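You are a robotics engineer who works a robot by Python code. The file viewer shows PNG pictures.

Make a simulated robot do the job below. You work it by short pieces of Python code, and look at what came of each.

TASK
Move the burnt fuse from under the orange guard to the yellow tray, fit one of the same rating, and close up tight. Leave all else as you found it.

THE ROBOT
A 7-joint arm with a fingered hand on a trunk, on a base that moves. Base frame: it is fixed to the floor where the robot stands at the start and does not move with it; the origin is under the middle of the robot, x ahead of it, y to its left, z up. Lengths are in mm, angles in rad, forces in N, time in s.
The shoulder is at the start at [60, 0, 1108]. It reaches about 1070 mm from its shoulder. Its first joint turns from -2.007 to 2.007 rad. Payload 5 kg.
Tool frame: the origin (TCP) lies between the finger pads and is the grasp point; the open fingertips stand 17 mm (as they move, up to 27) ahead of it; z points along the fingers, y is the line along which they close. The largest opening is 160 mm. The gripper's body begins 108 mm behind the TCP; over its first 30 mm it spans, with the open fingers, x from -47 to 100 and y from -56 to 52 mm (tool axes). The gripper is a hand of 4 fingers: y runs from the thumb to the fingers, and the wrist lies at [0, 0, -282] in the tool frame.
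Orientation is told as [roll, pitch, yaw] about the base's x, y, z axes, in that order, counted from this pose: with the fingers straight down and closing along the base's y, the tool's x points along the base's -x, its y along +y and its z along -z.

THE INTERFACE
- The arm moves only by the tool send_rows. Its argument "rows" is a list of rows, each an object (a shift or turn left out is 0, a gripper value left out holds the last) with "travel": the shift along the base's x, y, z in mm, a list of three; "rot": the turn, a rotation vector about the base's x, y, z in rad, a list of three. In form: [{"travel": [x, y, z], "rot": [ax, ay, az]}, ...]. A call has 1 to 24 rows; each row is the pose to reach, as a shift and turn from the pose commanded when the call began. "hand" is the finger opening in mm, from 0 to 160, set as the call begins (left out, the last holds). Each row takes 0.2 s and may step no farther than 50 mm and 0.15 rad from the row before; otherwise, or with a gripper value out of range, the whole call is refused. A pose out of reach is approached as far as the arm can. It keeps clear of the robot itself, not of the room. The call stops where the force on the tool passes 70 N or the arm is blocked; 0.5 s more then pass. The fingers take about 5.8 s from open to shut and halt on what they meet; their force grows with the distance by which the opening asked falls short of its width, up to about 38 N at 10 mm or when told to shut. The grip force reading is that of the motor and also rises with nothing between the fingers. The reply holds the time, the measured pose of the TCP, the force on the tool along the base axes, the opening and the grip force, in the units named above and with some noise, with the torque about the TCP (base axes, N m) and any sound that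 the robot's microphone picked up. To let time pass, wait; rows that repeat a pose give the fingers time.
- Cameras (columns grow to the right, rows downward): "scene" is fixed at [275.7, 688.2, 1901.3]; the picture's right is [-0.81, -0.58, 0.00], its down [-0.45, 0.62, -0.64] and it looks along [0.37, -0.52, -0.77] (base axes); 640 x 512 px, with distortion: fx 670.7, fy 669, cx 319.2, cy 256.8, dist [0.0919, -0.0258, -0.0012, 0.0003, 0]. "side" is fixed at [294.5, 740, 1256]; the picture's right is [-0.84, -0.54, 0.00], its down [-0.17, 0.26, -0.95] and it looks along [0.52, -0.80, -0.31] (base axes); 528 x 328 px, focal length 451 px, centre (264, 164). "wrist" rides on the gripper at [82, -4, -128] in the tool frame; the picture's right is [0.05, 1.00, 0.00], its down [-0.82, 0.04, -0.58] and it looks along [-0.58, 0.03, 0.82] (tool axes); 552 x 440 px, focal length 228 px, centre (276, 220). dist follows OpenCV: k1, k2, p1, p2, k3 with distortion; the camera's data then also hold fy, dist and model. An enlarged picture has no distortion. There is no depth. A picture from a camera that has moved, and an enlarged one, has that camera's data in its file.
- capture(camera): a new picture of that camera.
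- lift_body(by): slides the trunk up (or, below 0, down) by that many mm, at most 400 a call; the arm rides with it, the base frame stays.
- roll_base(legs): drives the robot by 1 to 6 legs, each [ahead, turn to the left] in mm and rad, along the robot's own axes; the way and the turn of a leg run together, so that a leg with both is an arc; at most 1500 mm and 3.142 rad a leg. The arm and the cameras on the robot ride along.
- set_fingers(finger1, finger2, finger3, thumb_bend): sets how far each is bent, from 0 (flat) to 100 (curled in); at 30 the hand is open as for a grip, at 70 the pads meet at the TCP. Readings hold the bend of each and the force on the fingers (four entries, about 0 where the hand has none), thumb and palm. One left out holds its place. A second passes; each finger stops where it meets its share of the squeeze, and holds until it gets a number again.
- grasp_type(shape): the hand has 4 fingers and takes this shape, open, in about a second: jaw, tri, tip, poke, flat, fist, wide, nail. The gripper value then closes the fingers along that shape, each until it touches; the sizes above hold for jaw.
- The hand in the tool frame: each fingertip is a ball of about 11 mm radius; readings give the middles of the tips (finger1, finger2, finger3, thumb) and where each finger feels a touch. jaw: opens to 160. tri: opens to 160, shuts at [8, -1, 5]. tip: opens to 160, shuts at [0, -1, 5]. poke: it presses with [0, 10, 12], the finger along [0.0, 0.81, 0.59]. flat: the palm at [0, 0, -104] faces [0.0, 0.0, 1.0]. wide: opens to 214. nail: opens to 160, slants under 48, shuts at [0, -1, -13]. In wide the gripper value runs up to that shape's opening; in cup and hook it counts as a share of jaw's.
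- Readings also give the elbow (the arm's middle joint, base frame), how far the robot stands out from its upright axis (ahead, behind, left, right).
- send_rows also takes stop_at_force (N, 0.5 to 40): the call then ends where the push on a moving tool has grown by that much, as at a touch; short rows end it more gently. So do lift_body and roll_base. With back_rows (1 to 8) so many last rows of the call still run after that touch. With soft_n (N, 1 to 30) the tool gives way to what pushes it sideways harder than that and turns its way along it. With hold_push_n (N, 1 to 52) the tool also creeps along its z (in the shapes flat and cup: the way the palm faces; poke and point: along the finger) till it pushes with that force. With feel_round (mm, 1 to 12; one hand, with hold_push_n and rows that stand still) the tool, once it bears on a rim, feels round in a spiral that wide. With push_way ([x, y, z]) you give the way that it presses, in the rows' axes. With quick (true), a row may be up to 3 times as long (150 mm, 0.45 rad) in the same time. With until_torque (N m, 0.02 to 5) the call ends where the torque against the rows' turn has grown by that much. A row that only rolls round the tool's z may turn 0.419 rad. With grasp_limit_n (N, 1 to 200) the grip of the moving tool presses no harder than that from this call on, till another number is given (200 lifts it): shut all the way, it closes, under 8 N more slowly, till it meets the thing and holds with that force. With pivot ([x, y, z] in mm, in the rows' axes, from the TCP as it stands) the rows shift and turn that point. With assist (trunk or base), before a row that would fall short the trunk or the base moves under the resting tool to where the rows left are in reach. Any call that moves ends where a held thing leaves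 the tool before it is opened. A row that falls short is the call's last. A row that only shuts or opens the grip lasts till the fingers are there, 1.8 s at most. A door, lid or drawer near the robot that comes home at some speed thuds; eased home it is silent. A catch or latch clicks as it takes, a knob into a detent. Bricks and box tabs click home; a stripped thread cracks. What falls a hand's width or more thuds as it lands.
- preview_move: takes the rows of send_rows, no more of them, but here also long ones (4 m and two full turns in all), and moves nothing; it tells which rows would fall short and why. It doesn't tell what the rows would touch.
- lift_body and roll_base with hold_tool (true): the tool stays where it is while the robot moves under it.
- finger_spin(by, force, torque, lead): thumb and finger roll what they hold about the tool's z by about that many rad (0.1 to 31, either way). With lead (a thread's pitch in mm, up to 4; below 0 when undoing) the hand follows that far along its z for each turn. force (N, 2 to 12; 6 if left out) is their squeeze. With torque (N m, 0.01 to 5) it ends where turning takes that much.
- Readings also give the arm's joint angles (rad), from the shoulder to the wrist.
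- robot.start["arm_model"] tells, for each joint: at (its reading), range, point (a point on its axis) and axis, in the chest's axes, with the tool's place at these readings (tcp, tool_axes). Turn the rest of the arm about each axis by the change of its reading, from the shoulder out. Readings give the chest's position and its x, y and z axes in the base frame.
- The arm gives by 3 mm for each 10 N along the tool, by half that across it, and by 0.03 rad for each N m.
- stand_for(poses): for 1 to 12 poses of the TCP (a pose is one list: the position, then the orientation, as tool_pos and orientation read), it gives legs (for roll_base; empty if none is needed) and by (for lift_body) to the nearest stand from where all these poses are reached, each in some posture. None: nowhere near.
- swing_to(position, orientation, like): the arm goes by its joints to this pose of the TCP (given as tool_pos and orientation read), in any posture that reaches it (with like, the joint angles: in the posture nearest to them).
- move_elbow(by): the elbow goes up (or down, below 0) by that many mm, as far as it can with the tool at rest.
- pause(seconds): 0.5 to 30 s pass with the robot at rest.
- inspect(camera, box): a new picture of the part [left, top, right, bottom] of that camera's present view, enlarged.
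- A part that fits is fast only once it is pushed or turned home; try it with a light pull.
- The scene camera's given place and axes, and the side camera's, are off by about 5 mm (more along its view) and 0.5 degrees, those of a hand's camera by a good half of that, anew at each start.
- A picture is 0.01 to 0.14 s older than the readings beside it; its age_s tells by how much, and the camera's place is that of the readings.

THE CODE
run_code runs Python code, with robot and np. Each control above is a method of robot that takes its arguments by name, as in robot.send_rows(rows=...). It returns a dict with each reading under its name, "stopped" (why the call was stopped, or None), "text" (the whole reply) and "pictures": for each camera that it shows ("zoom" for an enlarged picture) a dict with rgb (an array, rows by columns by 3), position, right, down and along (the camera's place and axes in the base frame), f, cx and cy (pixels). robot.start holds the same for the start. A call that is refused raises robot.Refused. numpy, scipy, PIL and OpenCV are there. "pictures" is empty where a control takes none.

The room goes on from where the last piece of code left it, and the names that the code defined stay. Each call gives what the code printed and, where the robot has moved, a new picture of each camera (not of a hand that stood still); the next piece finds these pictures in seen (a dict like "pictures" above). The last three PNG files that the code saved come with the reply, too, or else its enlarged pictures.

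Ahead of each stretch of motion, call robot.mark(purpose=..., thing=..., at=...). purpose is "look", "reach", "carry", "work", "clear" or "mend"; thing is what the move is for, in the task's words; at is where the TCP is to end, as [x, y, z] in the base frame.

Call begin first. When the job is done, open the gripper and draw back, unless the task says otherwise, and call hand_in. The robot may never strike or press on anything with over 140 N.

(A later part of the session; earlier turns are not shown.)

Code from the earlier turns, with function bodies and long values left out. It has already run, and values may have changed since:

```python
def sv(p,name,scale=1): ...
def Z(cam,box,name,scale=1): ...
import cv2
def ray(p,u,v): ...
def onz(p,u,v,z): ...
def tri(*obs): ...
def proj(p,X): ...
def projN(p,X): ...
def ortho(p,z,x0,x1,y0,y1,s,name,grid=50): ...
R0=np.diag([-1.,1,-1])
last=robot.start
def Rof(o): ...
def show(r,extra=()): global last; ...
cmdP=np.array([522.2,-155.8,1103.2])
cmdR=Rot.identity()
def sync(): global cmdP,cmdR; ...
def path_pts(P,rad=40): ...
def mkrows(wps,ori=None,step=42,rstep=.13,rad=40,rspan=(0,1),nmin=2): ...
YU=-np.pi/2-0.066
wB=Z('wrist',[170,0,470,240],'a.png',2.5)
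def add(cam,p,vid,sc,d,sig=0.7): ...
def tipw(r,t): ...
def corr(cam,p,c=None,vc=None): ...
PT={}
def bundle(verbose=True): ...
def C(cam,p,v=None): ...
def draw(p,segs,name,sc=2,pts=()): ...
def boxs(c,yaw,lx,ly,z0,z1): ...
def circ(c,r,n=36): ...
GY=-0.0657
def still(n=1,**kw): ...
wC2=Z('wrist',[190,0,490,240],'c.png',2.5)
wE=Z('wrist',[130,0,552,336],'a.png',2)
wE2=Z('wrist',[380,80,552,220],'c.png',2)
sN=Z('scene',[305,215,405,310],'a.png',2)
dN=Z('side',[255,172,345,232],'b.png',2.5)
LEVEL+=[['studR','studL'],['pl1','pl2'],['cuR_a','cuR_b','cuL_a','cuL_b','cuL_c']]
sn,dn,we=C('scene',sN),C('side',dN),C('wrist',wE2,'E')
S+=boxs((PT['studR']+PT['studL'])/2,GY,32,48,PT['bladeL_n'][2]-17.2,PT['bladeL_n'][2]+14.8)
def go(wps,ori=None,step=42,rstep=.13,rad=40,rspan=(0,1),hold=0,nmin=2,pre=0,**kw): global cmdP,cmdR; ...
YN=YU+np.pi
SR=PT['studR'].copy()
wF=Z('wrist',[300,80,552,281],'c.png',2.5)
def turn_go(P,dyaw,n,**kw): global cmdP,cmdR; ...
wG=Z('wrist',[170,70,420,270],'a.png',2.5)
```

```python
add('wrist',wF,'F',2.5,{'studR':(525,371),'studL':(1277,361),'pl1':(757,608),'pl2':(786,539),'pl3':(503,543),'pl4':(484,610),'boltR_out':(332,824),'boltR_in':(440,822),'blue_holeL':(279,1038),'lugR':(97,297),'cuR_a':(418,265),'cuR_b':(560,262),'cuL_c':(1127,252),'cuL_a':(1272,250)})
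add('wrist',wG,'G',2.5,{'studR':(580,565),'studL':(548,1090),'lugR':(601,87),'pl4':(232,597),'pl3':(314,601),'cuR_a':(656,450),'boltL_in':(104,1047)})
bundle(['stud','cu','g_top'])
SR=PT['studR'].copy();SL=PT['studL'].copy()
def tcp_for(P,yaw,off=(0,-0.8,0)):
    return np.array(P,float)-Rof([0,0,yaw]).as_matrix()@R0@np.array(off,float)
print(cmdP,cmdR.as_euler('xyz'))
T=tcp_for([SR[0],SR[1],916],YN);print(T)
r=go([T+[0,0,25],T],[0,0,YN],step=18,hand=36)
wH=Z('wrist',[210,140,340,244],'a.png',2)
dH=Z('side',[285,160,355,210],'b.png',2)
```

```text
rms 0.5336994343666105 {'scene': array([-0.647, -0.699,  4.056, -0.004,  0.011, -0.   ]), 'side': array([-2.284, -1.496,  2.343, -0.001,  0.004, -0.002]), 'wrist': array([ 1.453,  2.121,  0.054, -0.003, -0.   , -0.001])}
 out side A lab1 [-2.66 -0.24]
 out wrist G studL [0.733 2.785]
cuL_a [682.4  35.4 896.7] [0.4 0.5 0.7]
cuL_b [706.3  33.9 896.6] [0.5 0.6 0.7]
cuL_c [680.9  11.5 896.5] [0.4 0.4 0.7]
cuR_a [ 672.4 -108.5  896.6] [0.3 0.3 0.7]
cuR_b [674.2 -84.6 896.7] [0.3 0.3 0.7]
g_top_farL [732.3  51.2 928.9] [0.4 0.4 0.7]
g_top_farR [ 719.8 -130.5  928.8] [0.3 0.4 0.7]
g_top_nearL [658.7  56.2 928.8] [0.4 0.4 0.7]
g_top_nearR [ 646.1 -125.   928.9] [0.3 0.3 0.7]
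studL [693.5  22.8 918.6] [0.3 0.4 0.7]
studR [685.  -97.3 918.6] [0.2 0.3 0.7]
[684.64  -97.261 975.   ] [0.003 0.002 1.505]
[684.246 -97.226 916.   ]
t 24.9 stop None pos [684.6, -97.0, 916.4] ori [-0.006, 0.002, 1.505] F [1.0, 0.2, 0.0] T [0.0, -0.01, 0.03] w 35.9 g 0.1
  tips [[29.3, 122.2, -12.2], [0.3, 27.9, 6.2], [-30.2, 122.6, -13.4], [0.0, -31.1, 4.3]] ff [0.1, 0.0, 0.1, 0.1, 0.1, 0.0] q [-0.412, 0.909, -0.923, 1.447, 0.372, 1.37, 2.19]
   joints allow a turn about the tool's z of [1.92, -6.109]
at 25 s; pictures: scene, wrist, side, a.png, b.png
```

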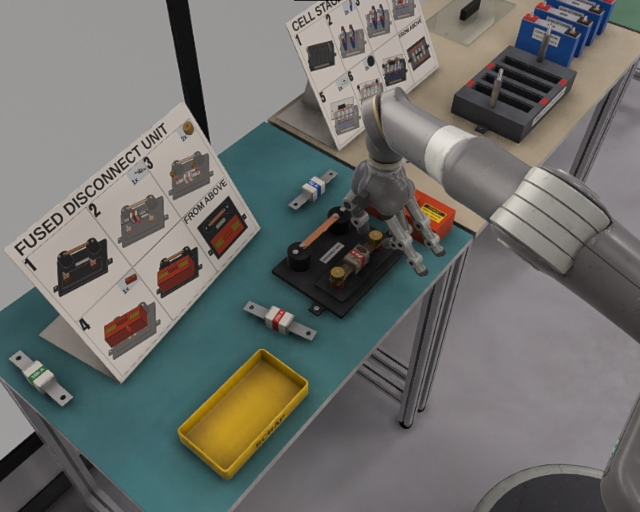

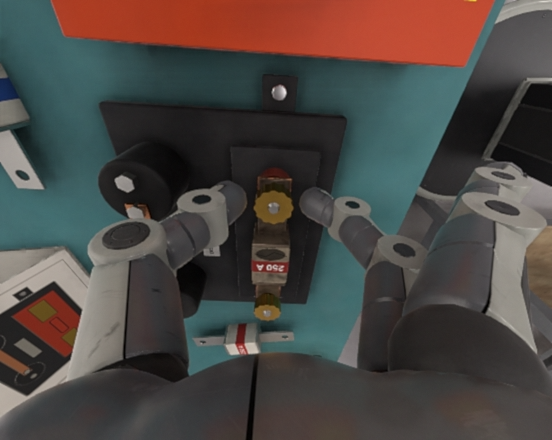

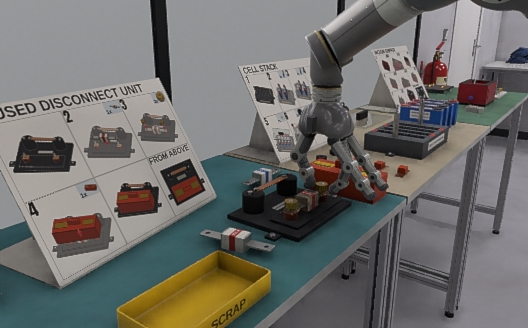

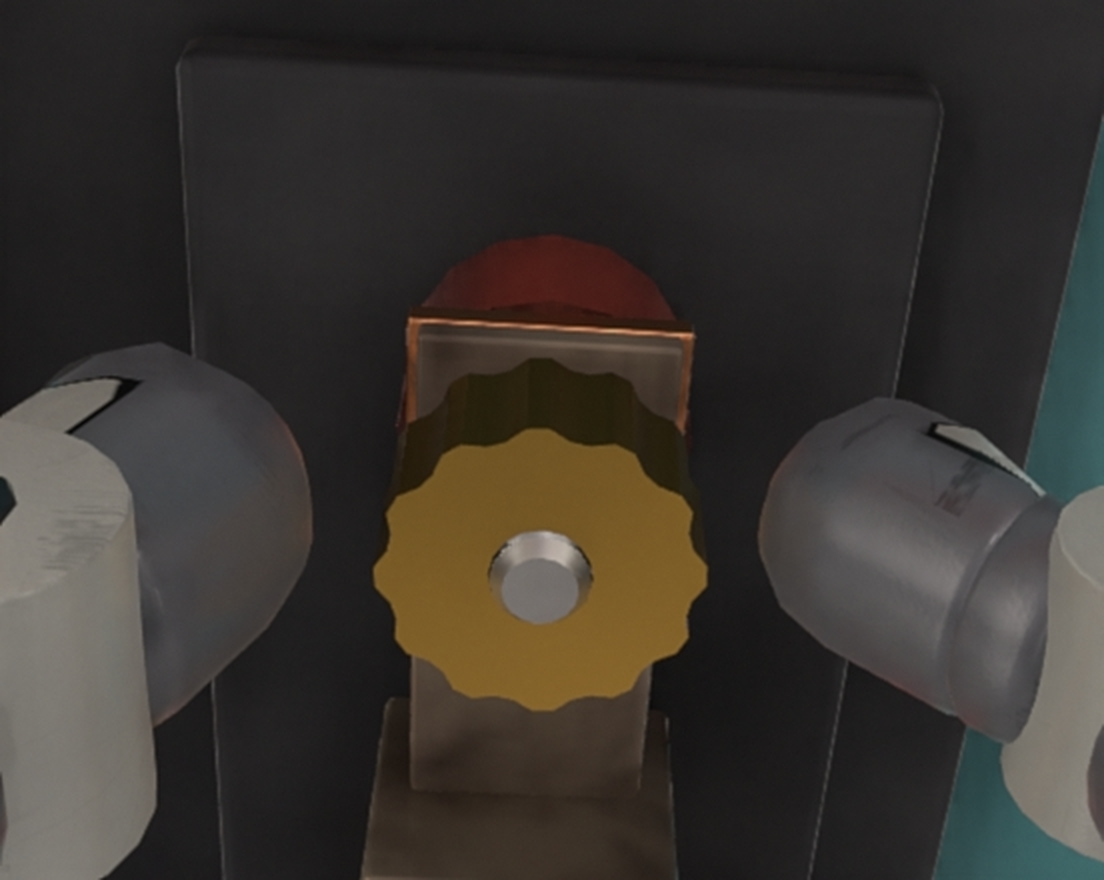

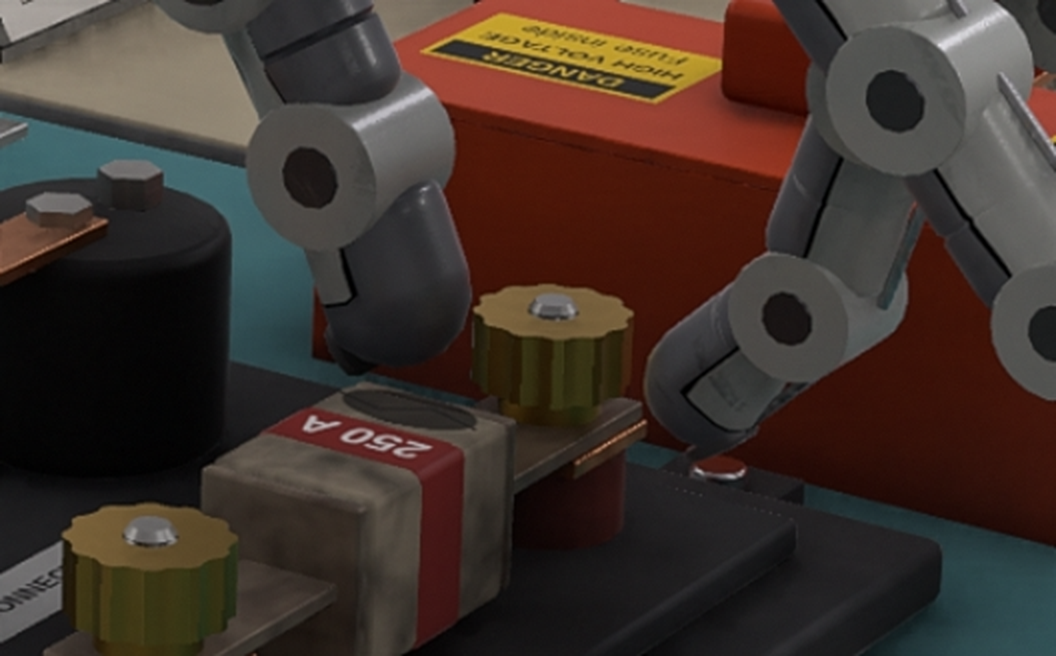

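```python
rH=last
add('wrist',wH,'H',2,{'studR':(540,591),'cuR_a':(694,334)},1.5)
robot.mark(purpose='work',thing='right nut of the fuse',at=T.tolist())
r=show(robot.finger_spin(by=-6.28,force=10,lead=-1.25));print(r['text'])
wI=Z('wrist',[210,140,340,244],'a.png',2)
dI=Z('side',[285,160,355,210],'b.png',2)
```

```text
t 77.7 stop None pos [683.8, -95.9, 920.6] ori [0.015, 0.03, 2.539] F [-0.3, -0.9, -0.2] T [-0.01, 0.02, -0.04] w 31.9 g 0.0
  tips [[30.4, 122.5, -14.0], [0.4, 26.9, 5.8], [-30.2, 122.6, -13.4], [-0.9, -27.8, 3.7]] ff [0.1, 0.0, 0.0, 0.1, 0.8, 0.1] q [-0.286, 0.78, -0.654, 1.464, 0.152, 1.227, 1.368]
   mean force [0.02, -0.35, -0.01]
   touch [None, None, None, [-7.7, -38.3, 10.6]]
   fingers rolled -6.283
   strokes 7
t: 77.7
tool_pos: [683.8, -95.9, 920.6]
orientation: [0.015, 0.03, 2.539]
contact_force: [-0.3, -0.9, -0.2]
mean force: [0.02, -0.35, -0.01]
ft_torque: [-0.01, 0.02, -0.04]
width: 31.9
grip_force: 0.0
shape: tip
bend: [3.0, 62.0, 2.0, 63.0]
finger forces: [0.1, 0.0, 0.0, 0.1, 0.8, 0.1]
fingertips: [[30.4, 122.5, -14.0], [0.4, 26.9, 5.8], [-30.2, 122.6, -13.4], [-0.9, -27.8, 3.7]]
touch: [-, -, -, [-7.7, -38.3, 10.6]]
joint angles: [-0.286, 0.78, -0.654, 1.464, 0.152, 1.227, 1.368]
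elbow: [352.1, 59.7, 1360.1]
trunk travel left (down, up): [-717.0, 273.0]
robot x, y, heading: [-2.6, -1.3, -0.0]
stands out: [778.0, 302.0, 345.0, 345.0]
chest position: [-0.7, 0.7, 1107.6]
chest axes: [[1.0, -0.0001, -0.0001], [0.0001, 1.0, 0.0], [0.0001, 0.0, 1.0]]
fingers rolled: -6.283
strokes: 7
at 78 s; pictures: scene, wrist, side, a.png, b.png
```

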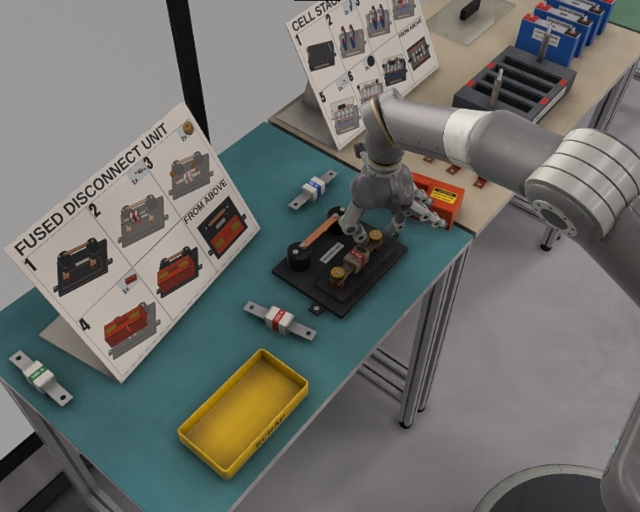

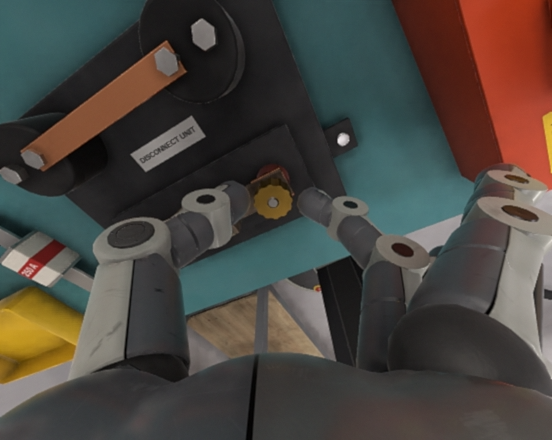

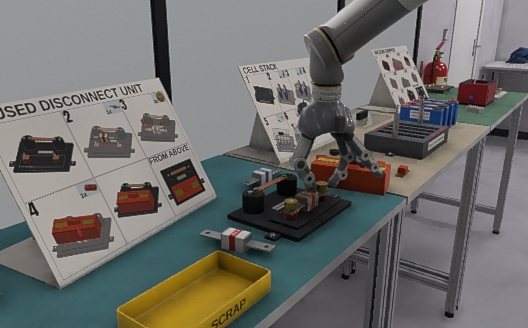

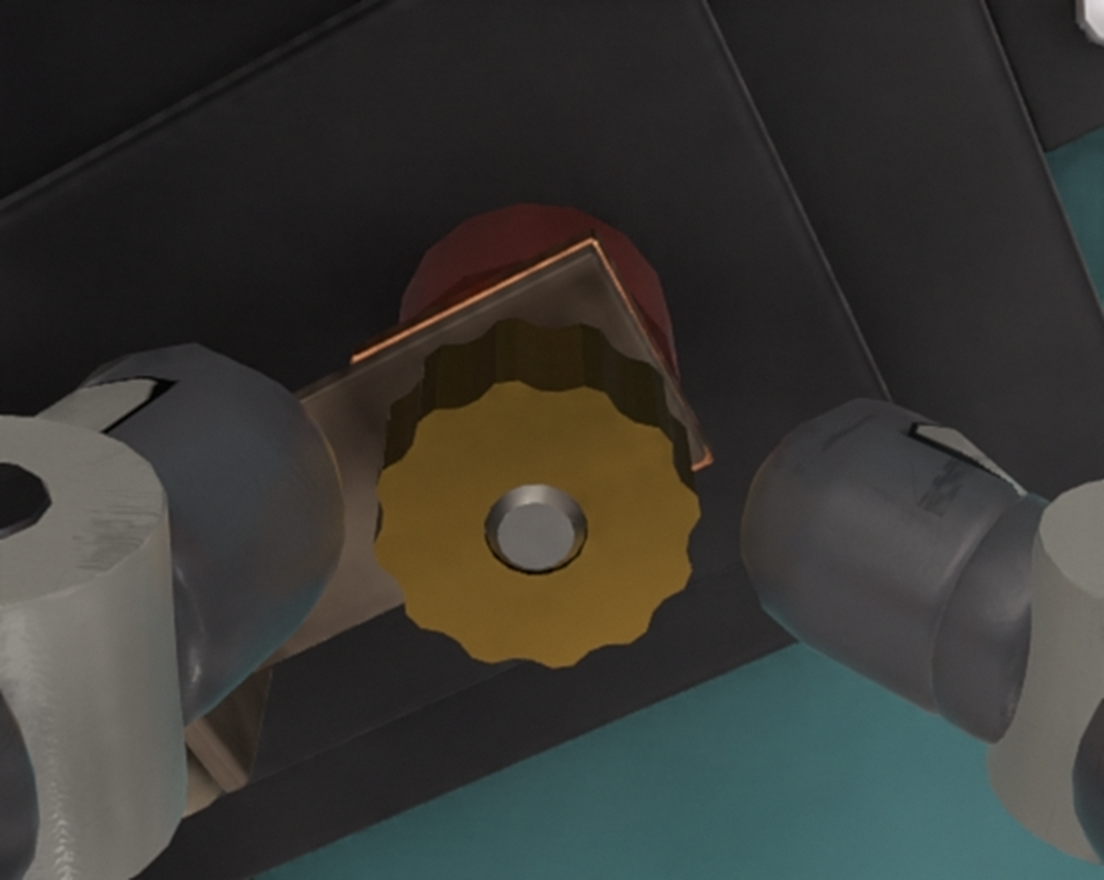

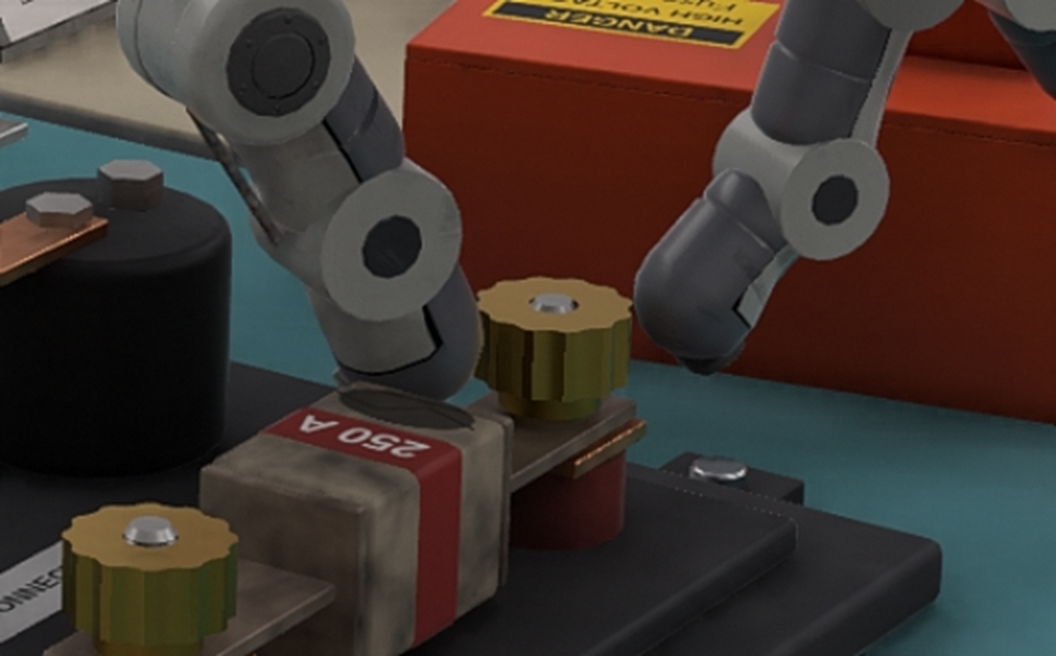

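```python
sJ=Z('scene',[380,110,540,250],'a.png',1.5)
dJ=Z('side',[290,120,430,220],'b.png',2)
wJ=Z('wrist',[340,0,552,200],'c.png',2)
d=C('side',dI);print(onz(d,405/2,45/2,916.5),onz(d,1056/2,130/2,916.5))
w=C('wrist',seen['wrist']);print(onz(w,463,178,861),onz(w,392,0,861))
```

```text
[ 771.683 -212.777  916.5  ] [ 650.74  -232.433  916.5  ]
[ 587.499 -238.467  861.   ] [ 739.45  -216.238  861.   ]
at 78 s; pictures: a.png, b.png, c.png
```

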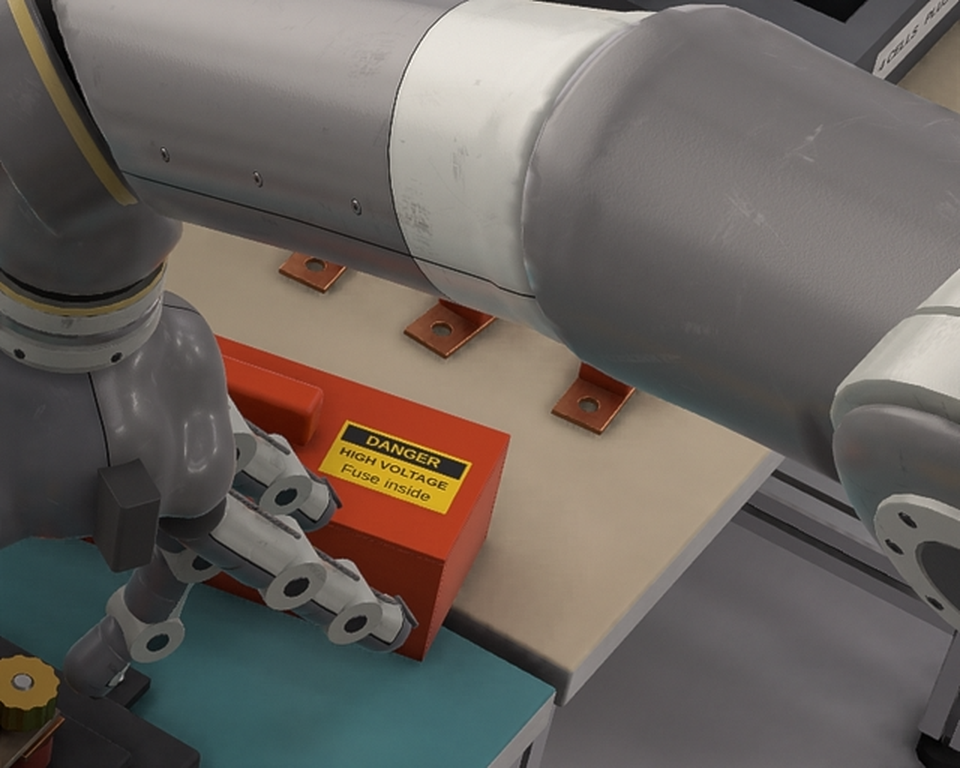

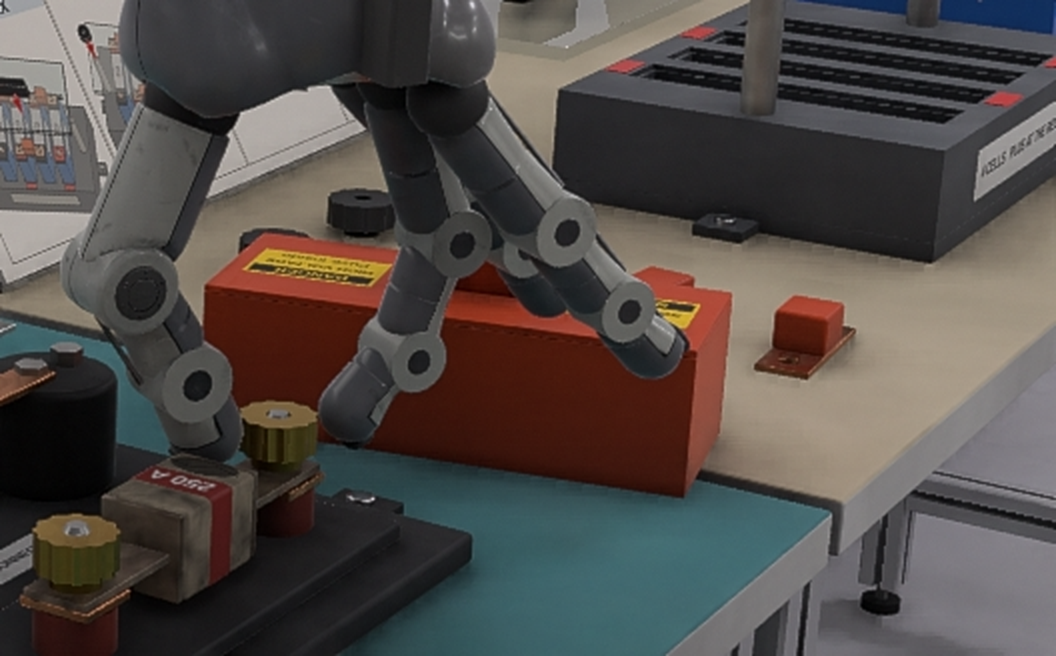

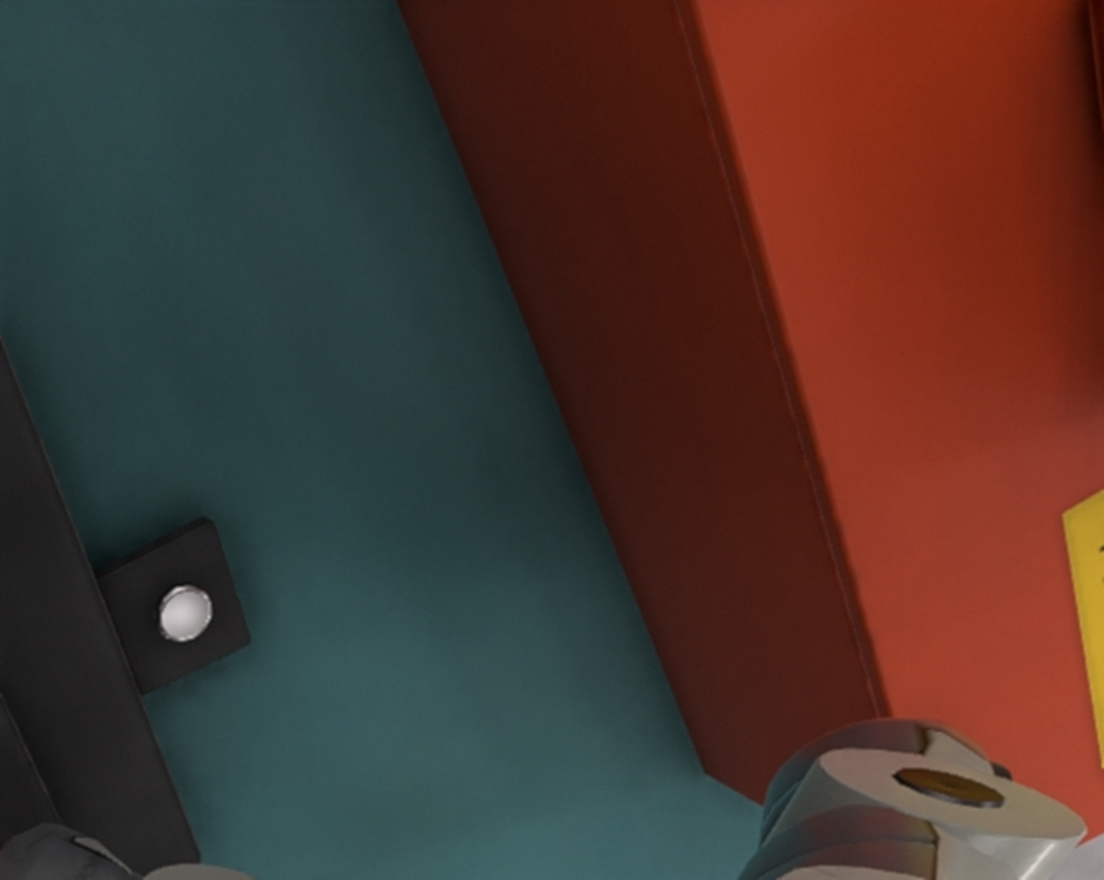

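```python
sync()
def brief(r):
    global last
    last=r
    print('t',r['t'],'stop',r['stopped'],'pos',r['tool_pos'],'ori',r['orientation'],'F',r.get('mean force',r['contact_force']),'T',r['ft_torque'],'w',r['width'],'g',r['grip_force'],'touch',r.get('touch'),r.get('heard',''))
    return r
robot.mark(purpose='work',thing='right nut of the fuse',at=[T[0],T[1],918.5])
r=go([[T[0],T[1],918.5]],[0,0,YN-0.8],rstep=.36,quick=True,hand=32)
dI=Z('side',[285,160,355,210],'b.png',2)
wI=Z('wrist',[210,140,340,244],'a.png',2)
```

```text
t 79.6 stop None pos [684.2, -98.3, 918.0] ori [-0.006, 0.003, 0.704] F [-0.3, -0.4, -0.2] T [-0.02, 0.01, -0.02] w 33.4 g 0.0
  tips [[29.8, 124.1, -14.6], [0.4, 26.9, 5.8], [-30.4, 121.8, -12.6], [-0.1, -29.1, 4.5]] ff [0.0, 0.0, 0.0, 0.0, 0.0, 0.1] q [-0.497, 1.018, -1.119, 1.443, 0.494, 1.496, 2.861]
   joints allow a turn about the tool's z of [1.047, -6.283]
at 80 s; pictures: scene, wrist, side, b.png, a.png
```

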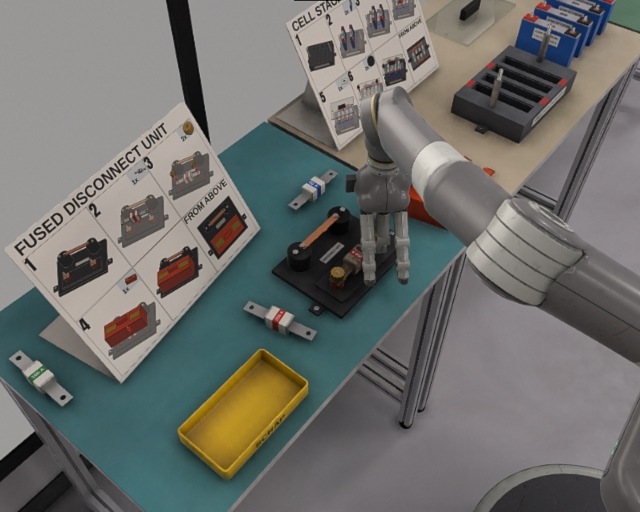

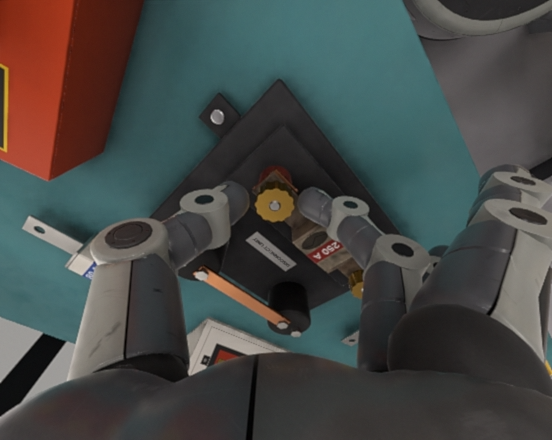

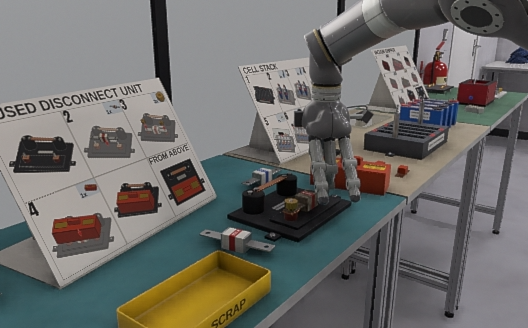

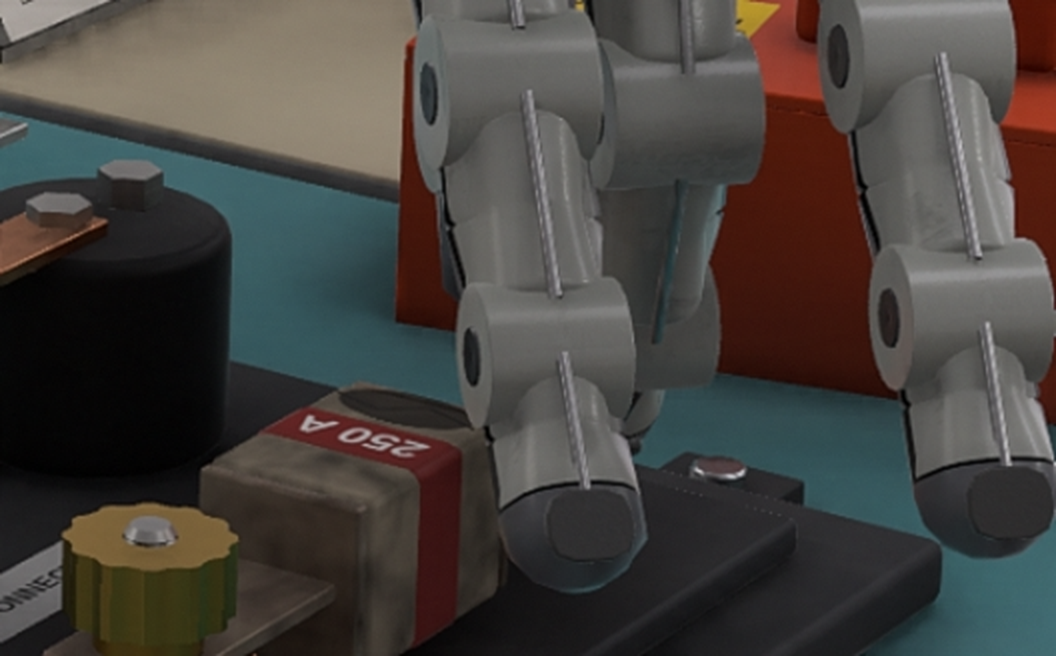

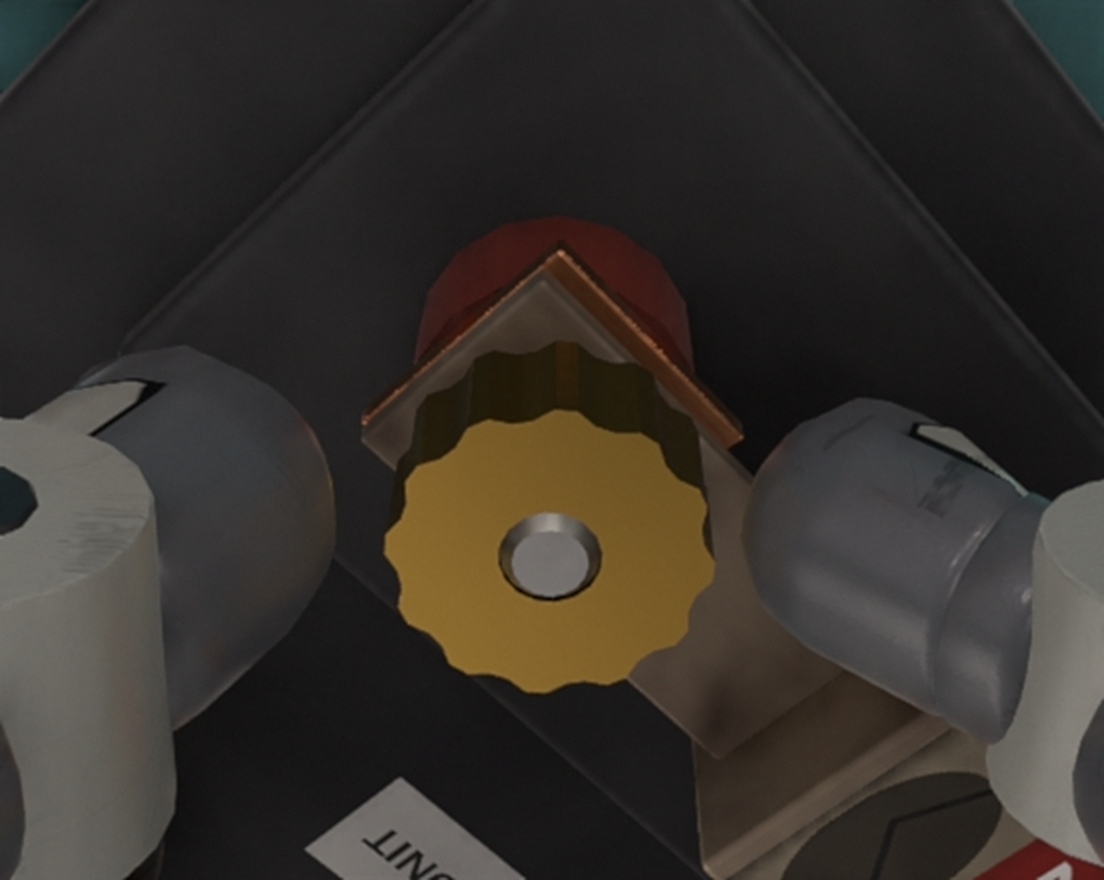

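```python
def send(rows,quiet=False,**kw):
    global cmdP,cmdR,last
    rr=[{'travel':[float(x) for x in t],'rot':[0,0,float(a)]} for t,a in rows]
    r=robot.send_rows(rows=rr,**kw);last=r
    if not quiet or r['stopped'] or r.get('heard'): brief(r)
    if r['stopped']: sync()
    else: cmdP=cmdP+np.array(rows[-1][0],float);cmdR=Rof([0,0,rows[-1][1]])*cmdR
    return r
O=np.zeros(3);UP=np.array([0,0,1.])
def undo_turn(a=1.6,pull=1.5):
    return send([(O,0)]+[(O,a*k/4) for k in range(1,5)]+[(UP*pull,a)],hand=20)
def undo_back(a=1.6,pull=1.5,rise=.33):
    return send([(O,0)]+[(UP*(rise-pull),0)]*0+[(UP*(rise-pull)*k/4,-a*k/4) for k in range(1,5)],hand=32,quiet=True)
r=undo_turn()
dI=Z('side',[285,160,355,210],'b.png',2)
wI=Z('wrist',[210,140,340,244],'a.png',2)
print(r['fingertips'])
```

```text
t 81.9 stop None pos [686.5, -96.7, 919.2] ori [0.0, -0.003, 2.307] F [0.0, 0.6, -2.9] T [-0.01, -0.02, -0.03] w 22.9 g 11.7 touch [None, [-1.1, 12.1, 6.7], None, [1.0, -13.1, 3.2]] 
[[29.9, 93.6, 5.1], [0.0, 20.1, 5.9], [-29.5, 104.9, -0.1], [0.6, -22.6, 3.9]]
at 82 s; pictures: scene, wrist, side, b.png, a.png
```

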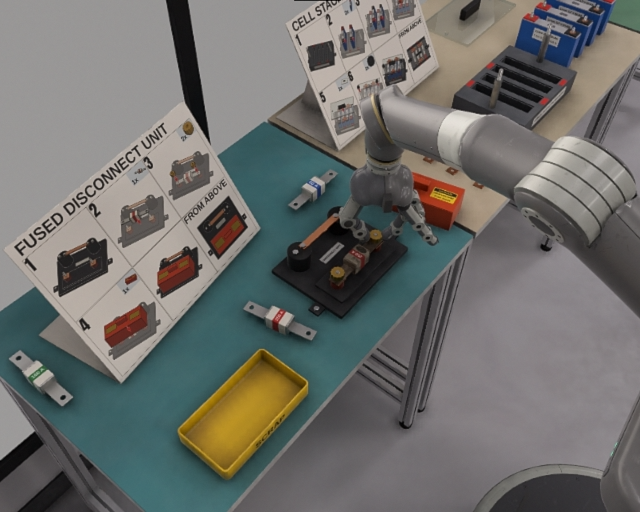

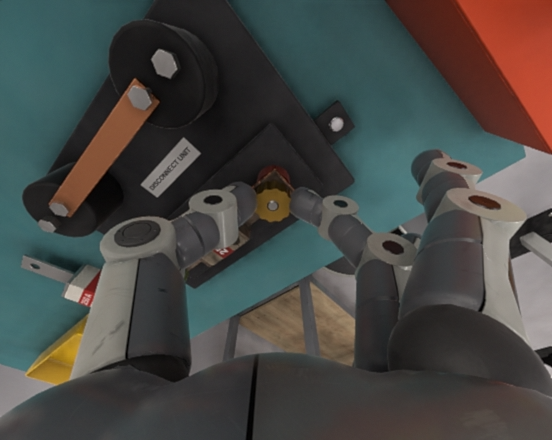

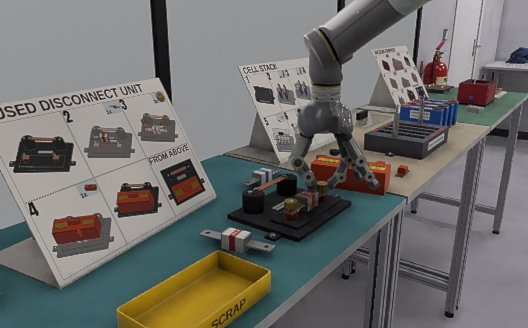

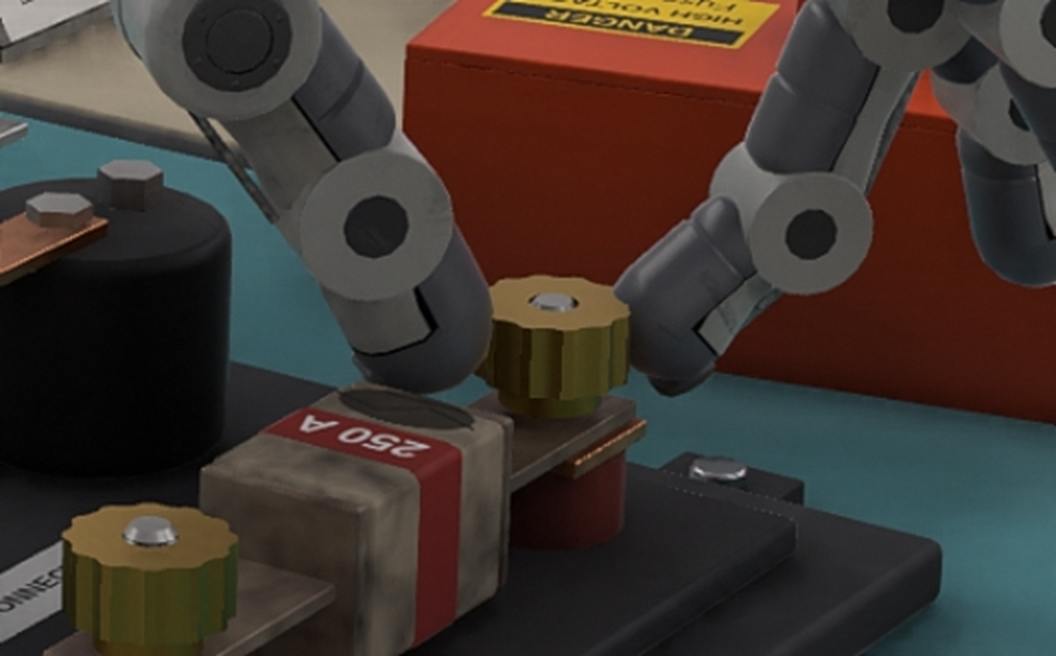

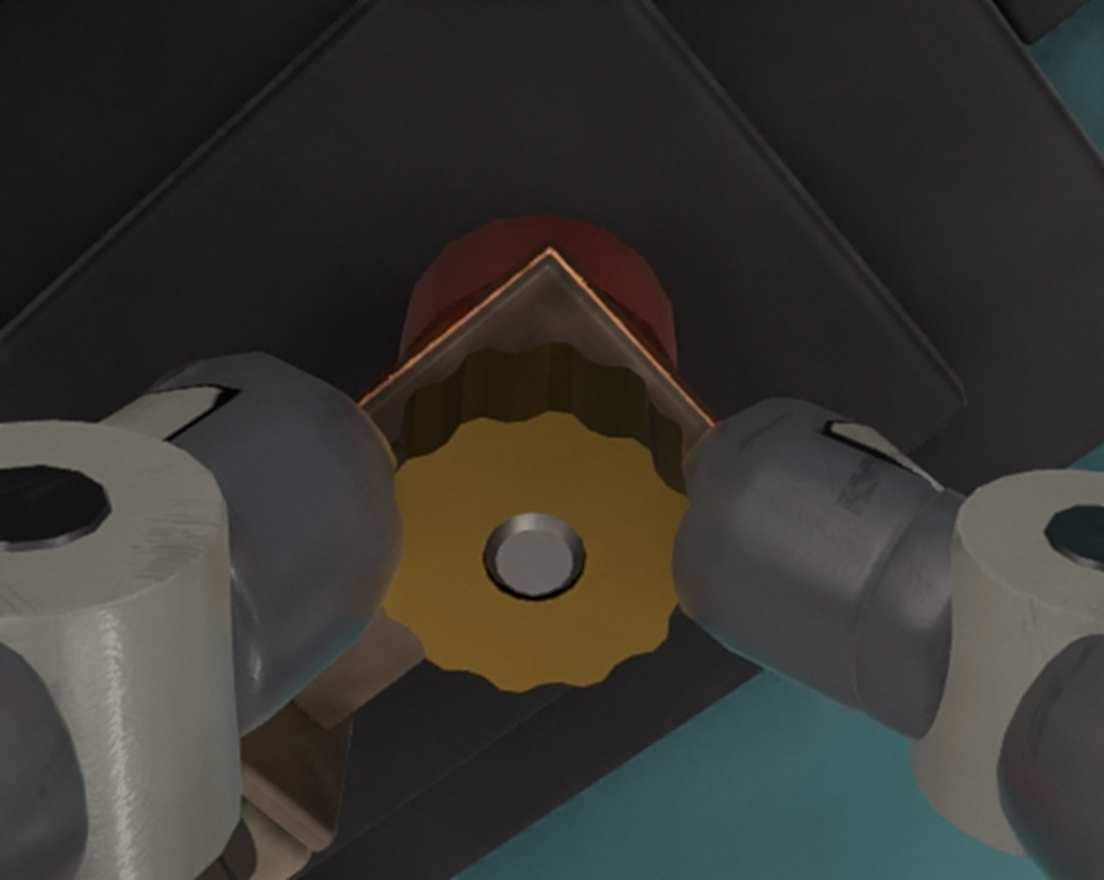

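```python
def undo_back(a=1.6,pull=1.5,rise=.36):
    try: return send([(O,0)]+[(UP*(rise-pull)*k/4,-a*k/4) for k in range(1,5)],hand=31,quiet=True)
    except robot.Refused as e:
        print('refused',e)
        return send([(O,0)]+[(O,-a*k/4) for k in range(1,5)]+[(UP*(rise-pull),-a)],hand=31,quiet=True)
nR=1
for i in range(4):
    undo_back(); r=undo_turn(); nR+=1
    if r['stopped'] or r['contact_force'][2]>-1.0: break
print(nR)
dI=Z('side',[285,160,355,210],'b.png',2)
wI=Z('wrist',[210,140,340,244],'a.png',2)
```

```text
t 86.0 stop None pos [683.7, -98.1, 919.9] ori [-0.005, -0.001, 2.308] F [2.3, 2.1, -1.7] T [-0.02, -0.02, -0.02] w 22.1 g 8.2 touch [None, [-1.4, 11.8, 5.3], None, [0.8, -12.9, 3.7]] 
t 90.4 stop None pos [683.9, -97.9, 920.0] ori [-0.001, -0.001, 2.311] F [2.7, 1.0, -0.9] T [0.02, 0.01, -0.06] w 23.1 g 12.1 touch [None, [-1.1, 11.5, 5.1], None, [1.7, -12.8, 4.5]] 
3
at 90 s; pictures: scene, wrist, side, b.png, a.png
```

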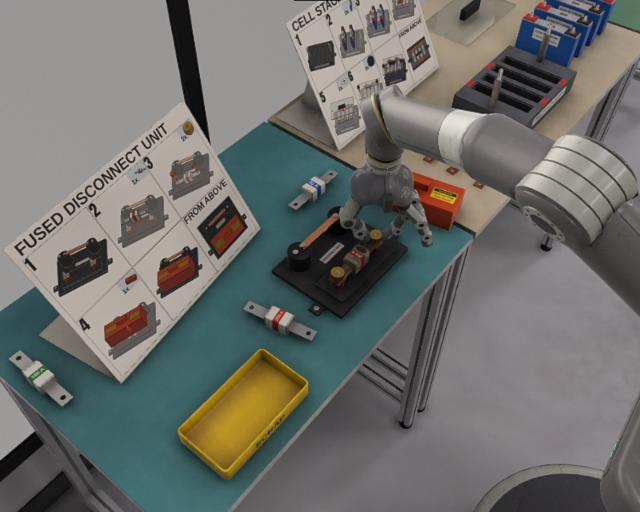

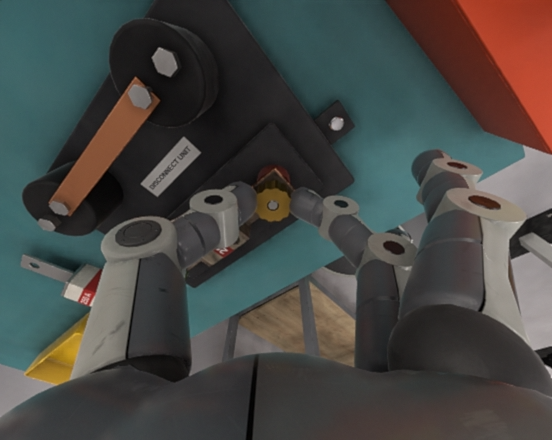

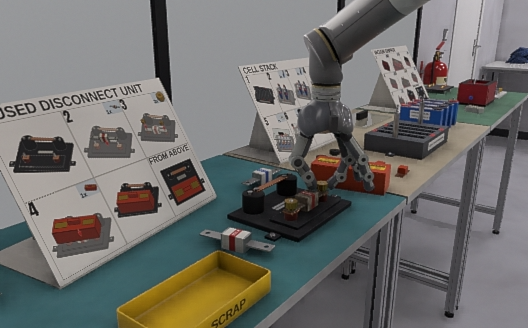

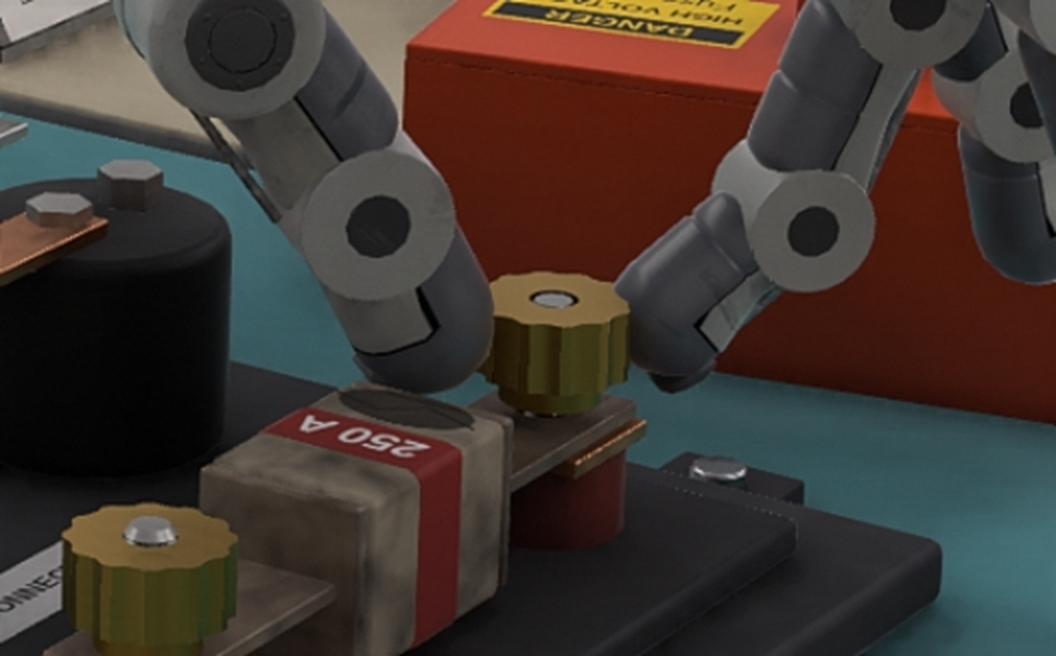

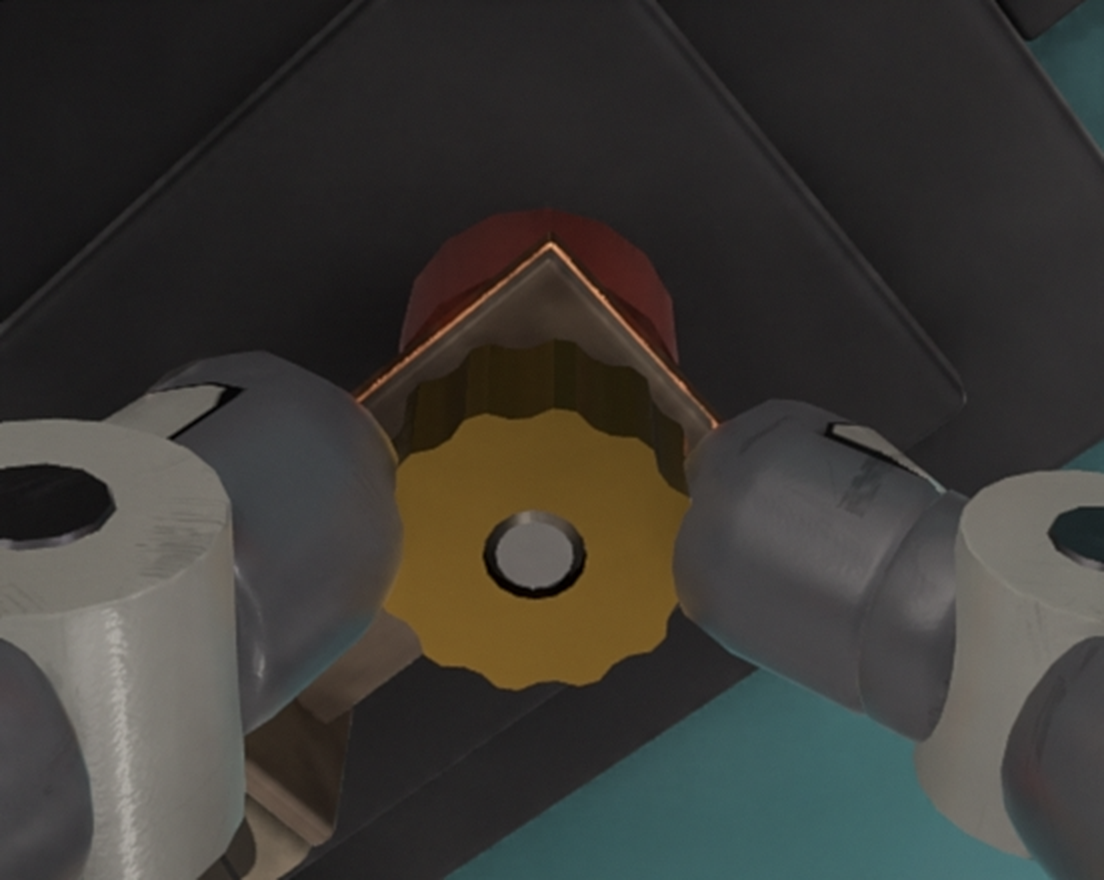

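```python
def nut_top(S,box,p=None):
    if p is None: p=robot.inspect(camera='side',box=box)['pictures']['zoom']
    d=C('side',p);v=np.array([S[0],S[1],0])-d['position'];v[2]=0;v/=np.linalg.norm(v);n=np.array([-v[1],v[0],0])
    zs=np.arange(945,910,-.05);out=[]
    G=cv2.GaussianBlur(p['rgb'].astype('f4'),(0,0),.8)
    for a in np.linspace(-.52,.52,21):
        P=np.array([S[0],S[1],0])+12.7*(v*np.cos(a)+n*np.sin(a))+zs[:,None]*UP
        u,w=projN(d,P);c=cv2.remap(G,(u-.5).astype('f4')[None],(w-.5).astype('f4')[None],cv2.INTER_LINEAR)[0]
        g=c[:,1]-c[:,2];k=np.where((g>22)&(zs<930))[0]
        out.append(zs[k[0]] if len(k) else np.nan)
    return np.nanmean(np.sort(out)[2:-2])
BR=[285,160,355,210]
print(nut_top(SR,BR,dH),nut_top(SR,BR,dI),nut_top(SR,BR),nut_top(SR,BR))
for i in range(5):
    q=robot.capture(camera='wrist');print(q.get('t'),q.get('tool_pos'),q.get('contact_force'),q['pictures']['wrist']['position'],q['pictures']['wrist']['along'])
print(q.keys())
```

```text
916.9000000000256 919.1882352941412 919.1823529412 919.1823529412001
None None None [ 744.3 -153.9 1047.2] [-0.411  0.408 -0.815]
None None None [ 744.3 -153.9 1047.2] [-0.411  0.408 -0.815]
None None None [ 744.3 -153.9 1047.2] [-0.411  0.408 -0.815]
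None None None [ 744.3 -153.9 1047.2] [-0.411  0.408 -0.815]
None None None [ 744.3 -153.9 1047.2] [-0.411  0.408 -0.815]
dict_keys(['stopped', 'text', 'taken', 'pictures'])
at 90 s; pictures: 077_zoom.png, 078_zoom.png
```

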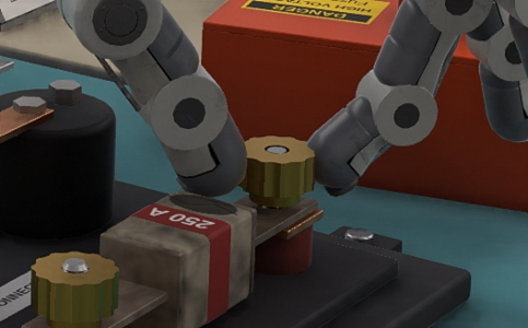

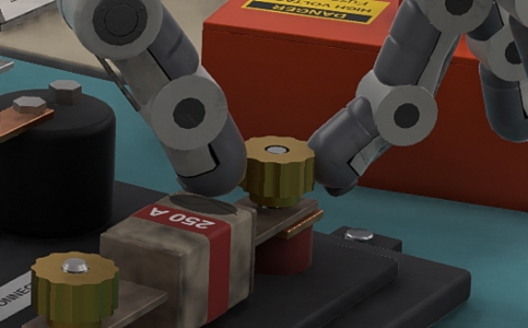

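```python
h0=919.18
for i in range(8):
    undo_back(rise=.32); r=undo_turn(); nR+=1
    h=nut_top(SR,BR);print('  ',nR,round(h,2),round(h-h0,2));dh=h-h0;h0=h
    if r['stopped'] or r.get('heard') or not .15<dh<.6: break
dI=Z('side',BR,'b.png',2)
wI=Z('wrist',[210,140,340,244],'a.png',2)
```

```text
t 94.6 stop None pos [684.3, -97.2, 921.6] ori [-0.001, 0.002, 2.309] F [-0.6, 0.3, -0.8] T [0.03, 0.0, -0.02] w 22.8 g 13.9 touch [None, [-0.9, 11.6, 4.6], None, [0.6, -12.9, 3.8]] 
   4 919.51 0.33
t 98.8 stop None pos [684.8, -96.7, 921.1] ori [-0.002, -0.002, 2.312] F [1.5, 1.2, -0.8] T [-0.04, -0.01, 0.0] w 23.1 g 12.3 touch [None, [-0.2, 11.3, 6.0], None, [1.5, -12.9, 3.2]] 
   5 919.82 0.31
t 103.0 stop None pos [684.6, -97.3, 921.1] ori [0.001, -0.001, 2.31] F [2.8, 2.0, 0.3] T [0.0, 0.0, 0.0] w 23.3 g 12.2 touch [None, [0.2, 11.7, 4.6], None, [1.0, -13.2, 3.5]] 
   6 920.12 0.29
t 107.2 stop None pos [684.5, -96.9, 921.2] ori [0.001, -0.002, 2.312] F [1.2, 1.7, -1.2] T [-0.01, 0.01, -0.02] w 22.3 g 11.0 touch [None, [-0.1, 12.4, 6.5], None, [1.0, -13.0, 4.1]] 
   7 920.44 0.32
t 111.2 stop None pos [684.3, -97.3, 921.5] ori [0.0, -0.004, 2.313] F [0.9, 0.6, -1.2] T [-0.02, 0.02, 0.02] w 21.7 g 8.3 touch [None, [-0.1, 11.7, 5.4], None, [1.7, -13.4, 3.8]] 
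   8 920.74 0.29
t 115.0 stop None pos [684.5, -96.8, 921.6] ori [0.002, 0.003, 2.317] F [1.1, 0.6, 0.0] T [0.02, -0.03, -0.01] w 22.2 g 10.2 touch [None, [-0.4, 11.8, 4.7], None, [-0.1, -13.3, 3.9]] 
   9 921.05 0.31
t 119.2 stop None pos [683.4, -96.8, 922.2] ori [-0.007, 0.001, 2.306] F [0.2, 0.3, -1.8] T [-0.05, 0.01, -0.03] w 23.4 g 13.4 touch [None, [-0.4, 12.3, 4.8], None, [0.3, -12.5, 2.5]] 
   10 921.38 0.33
t 123.4 stop None pos [684.5, -98.9, 922.8] ori [-0.001, -0.001, 2.303] F [1.5, 0.2, -3.0] T [0.04, 0.01, 0.01] w 21.9 g 9.6 touch [None, [0.3, 12.0, 5.9], None, [0.4, -12.8, 4.1]] 
   11 921.7 0.32
at 123 s; pictures: scene, wrist, side, b.png, a.png
```

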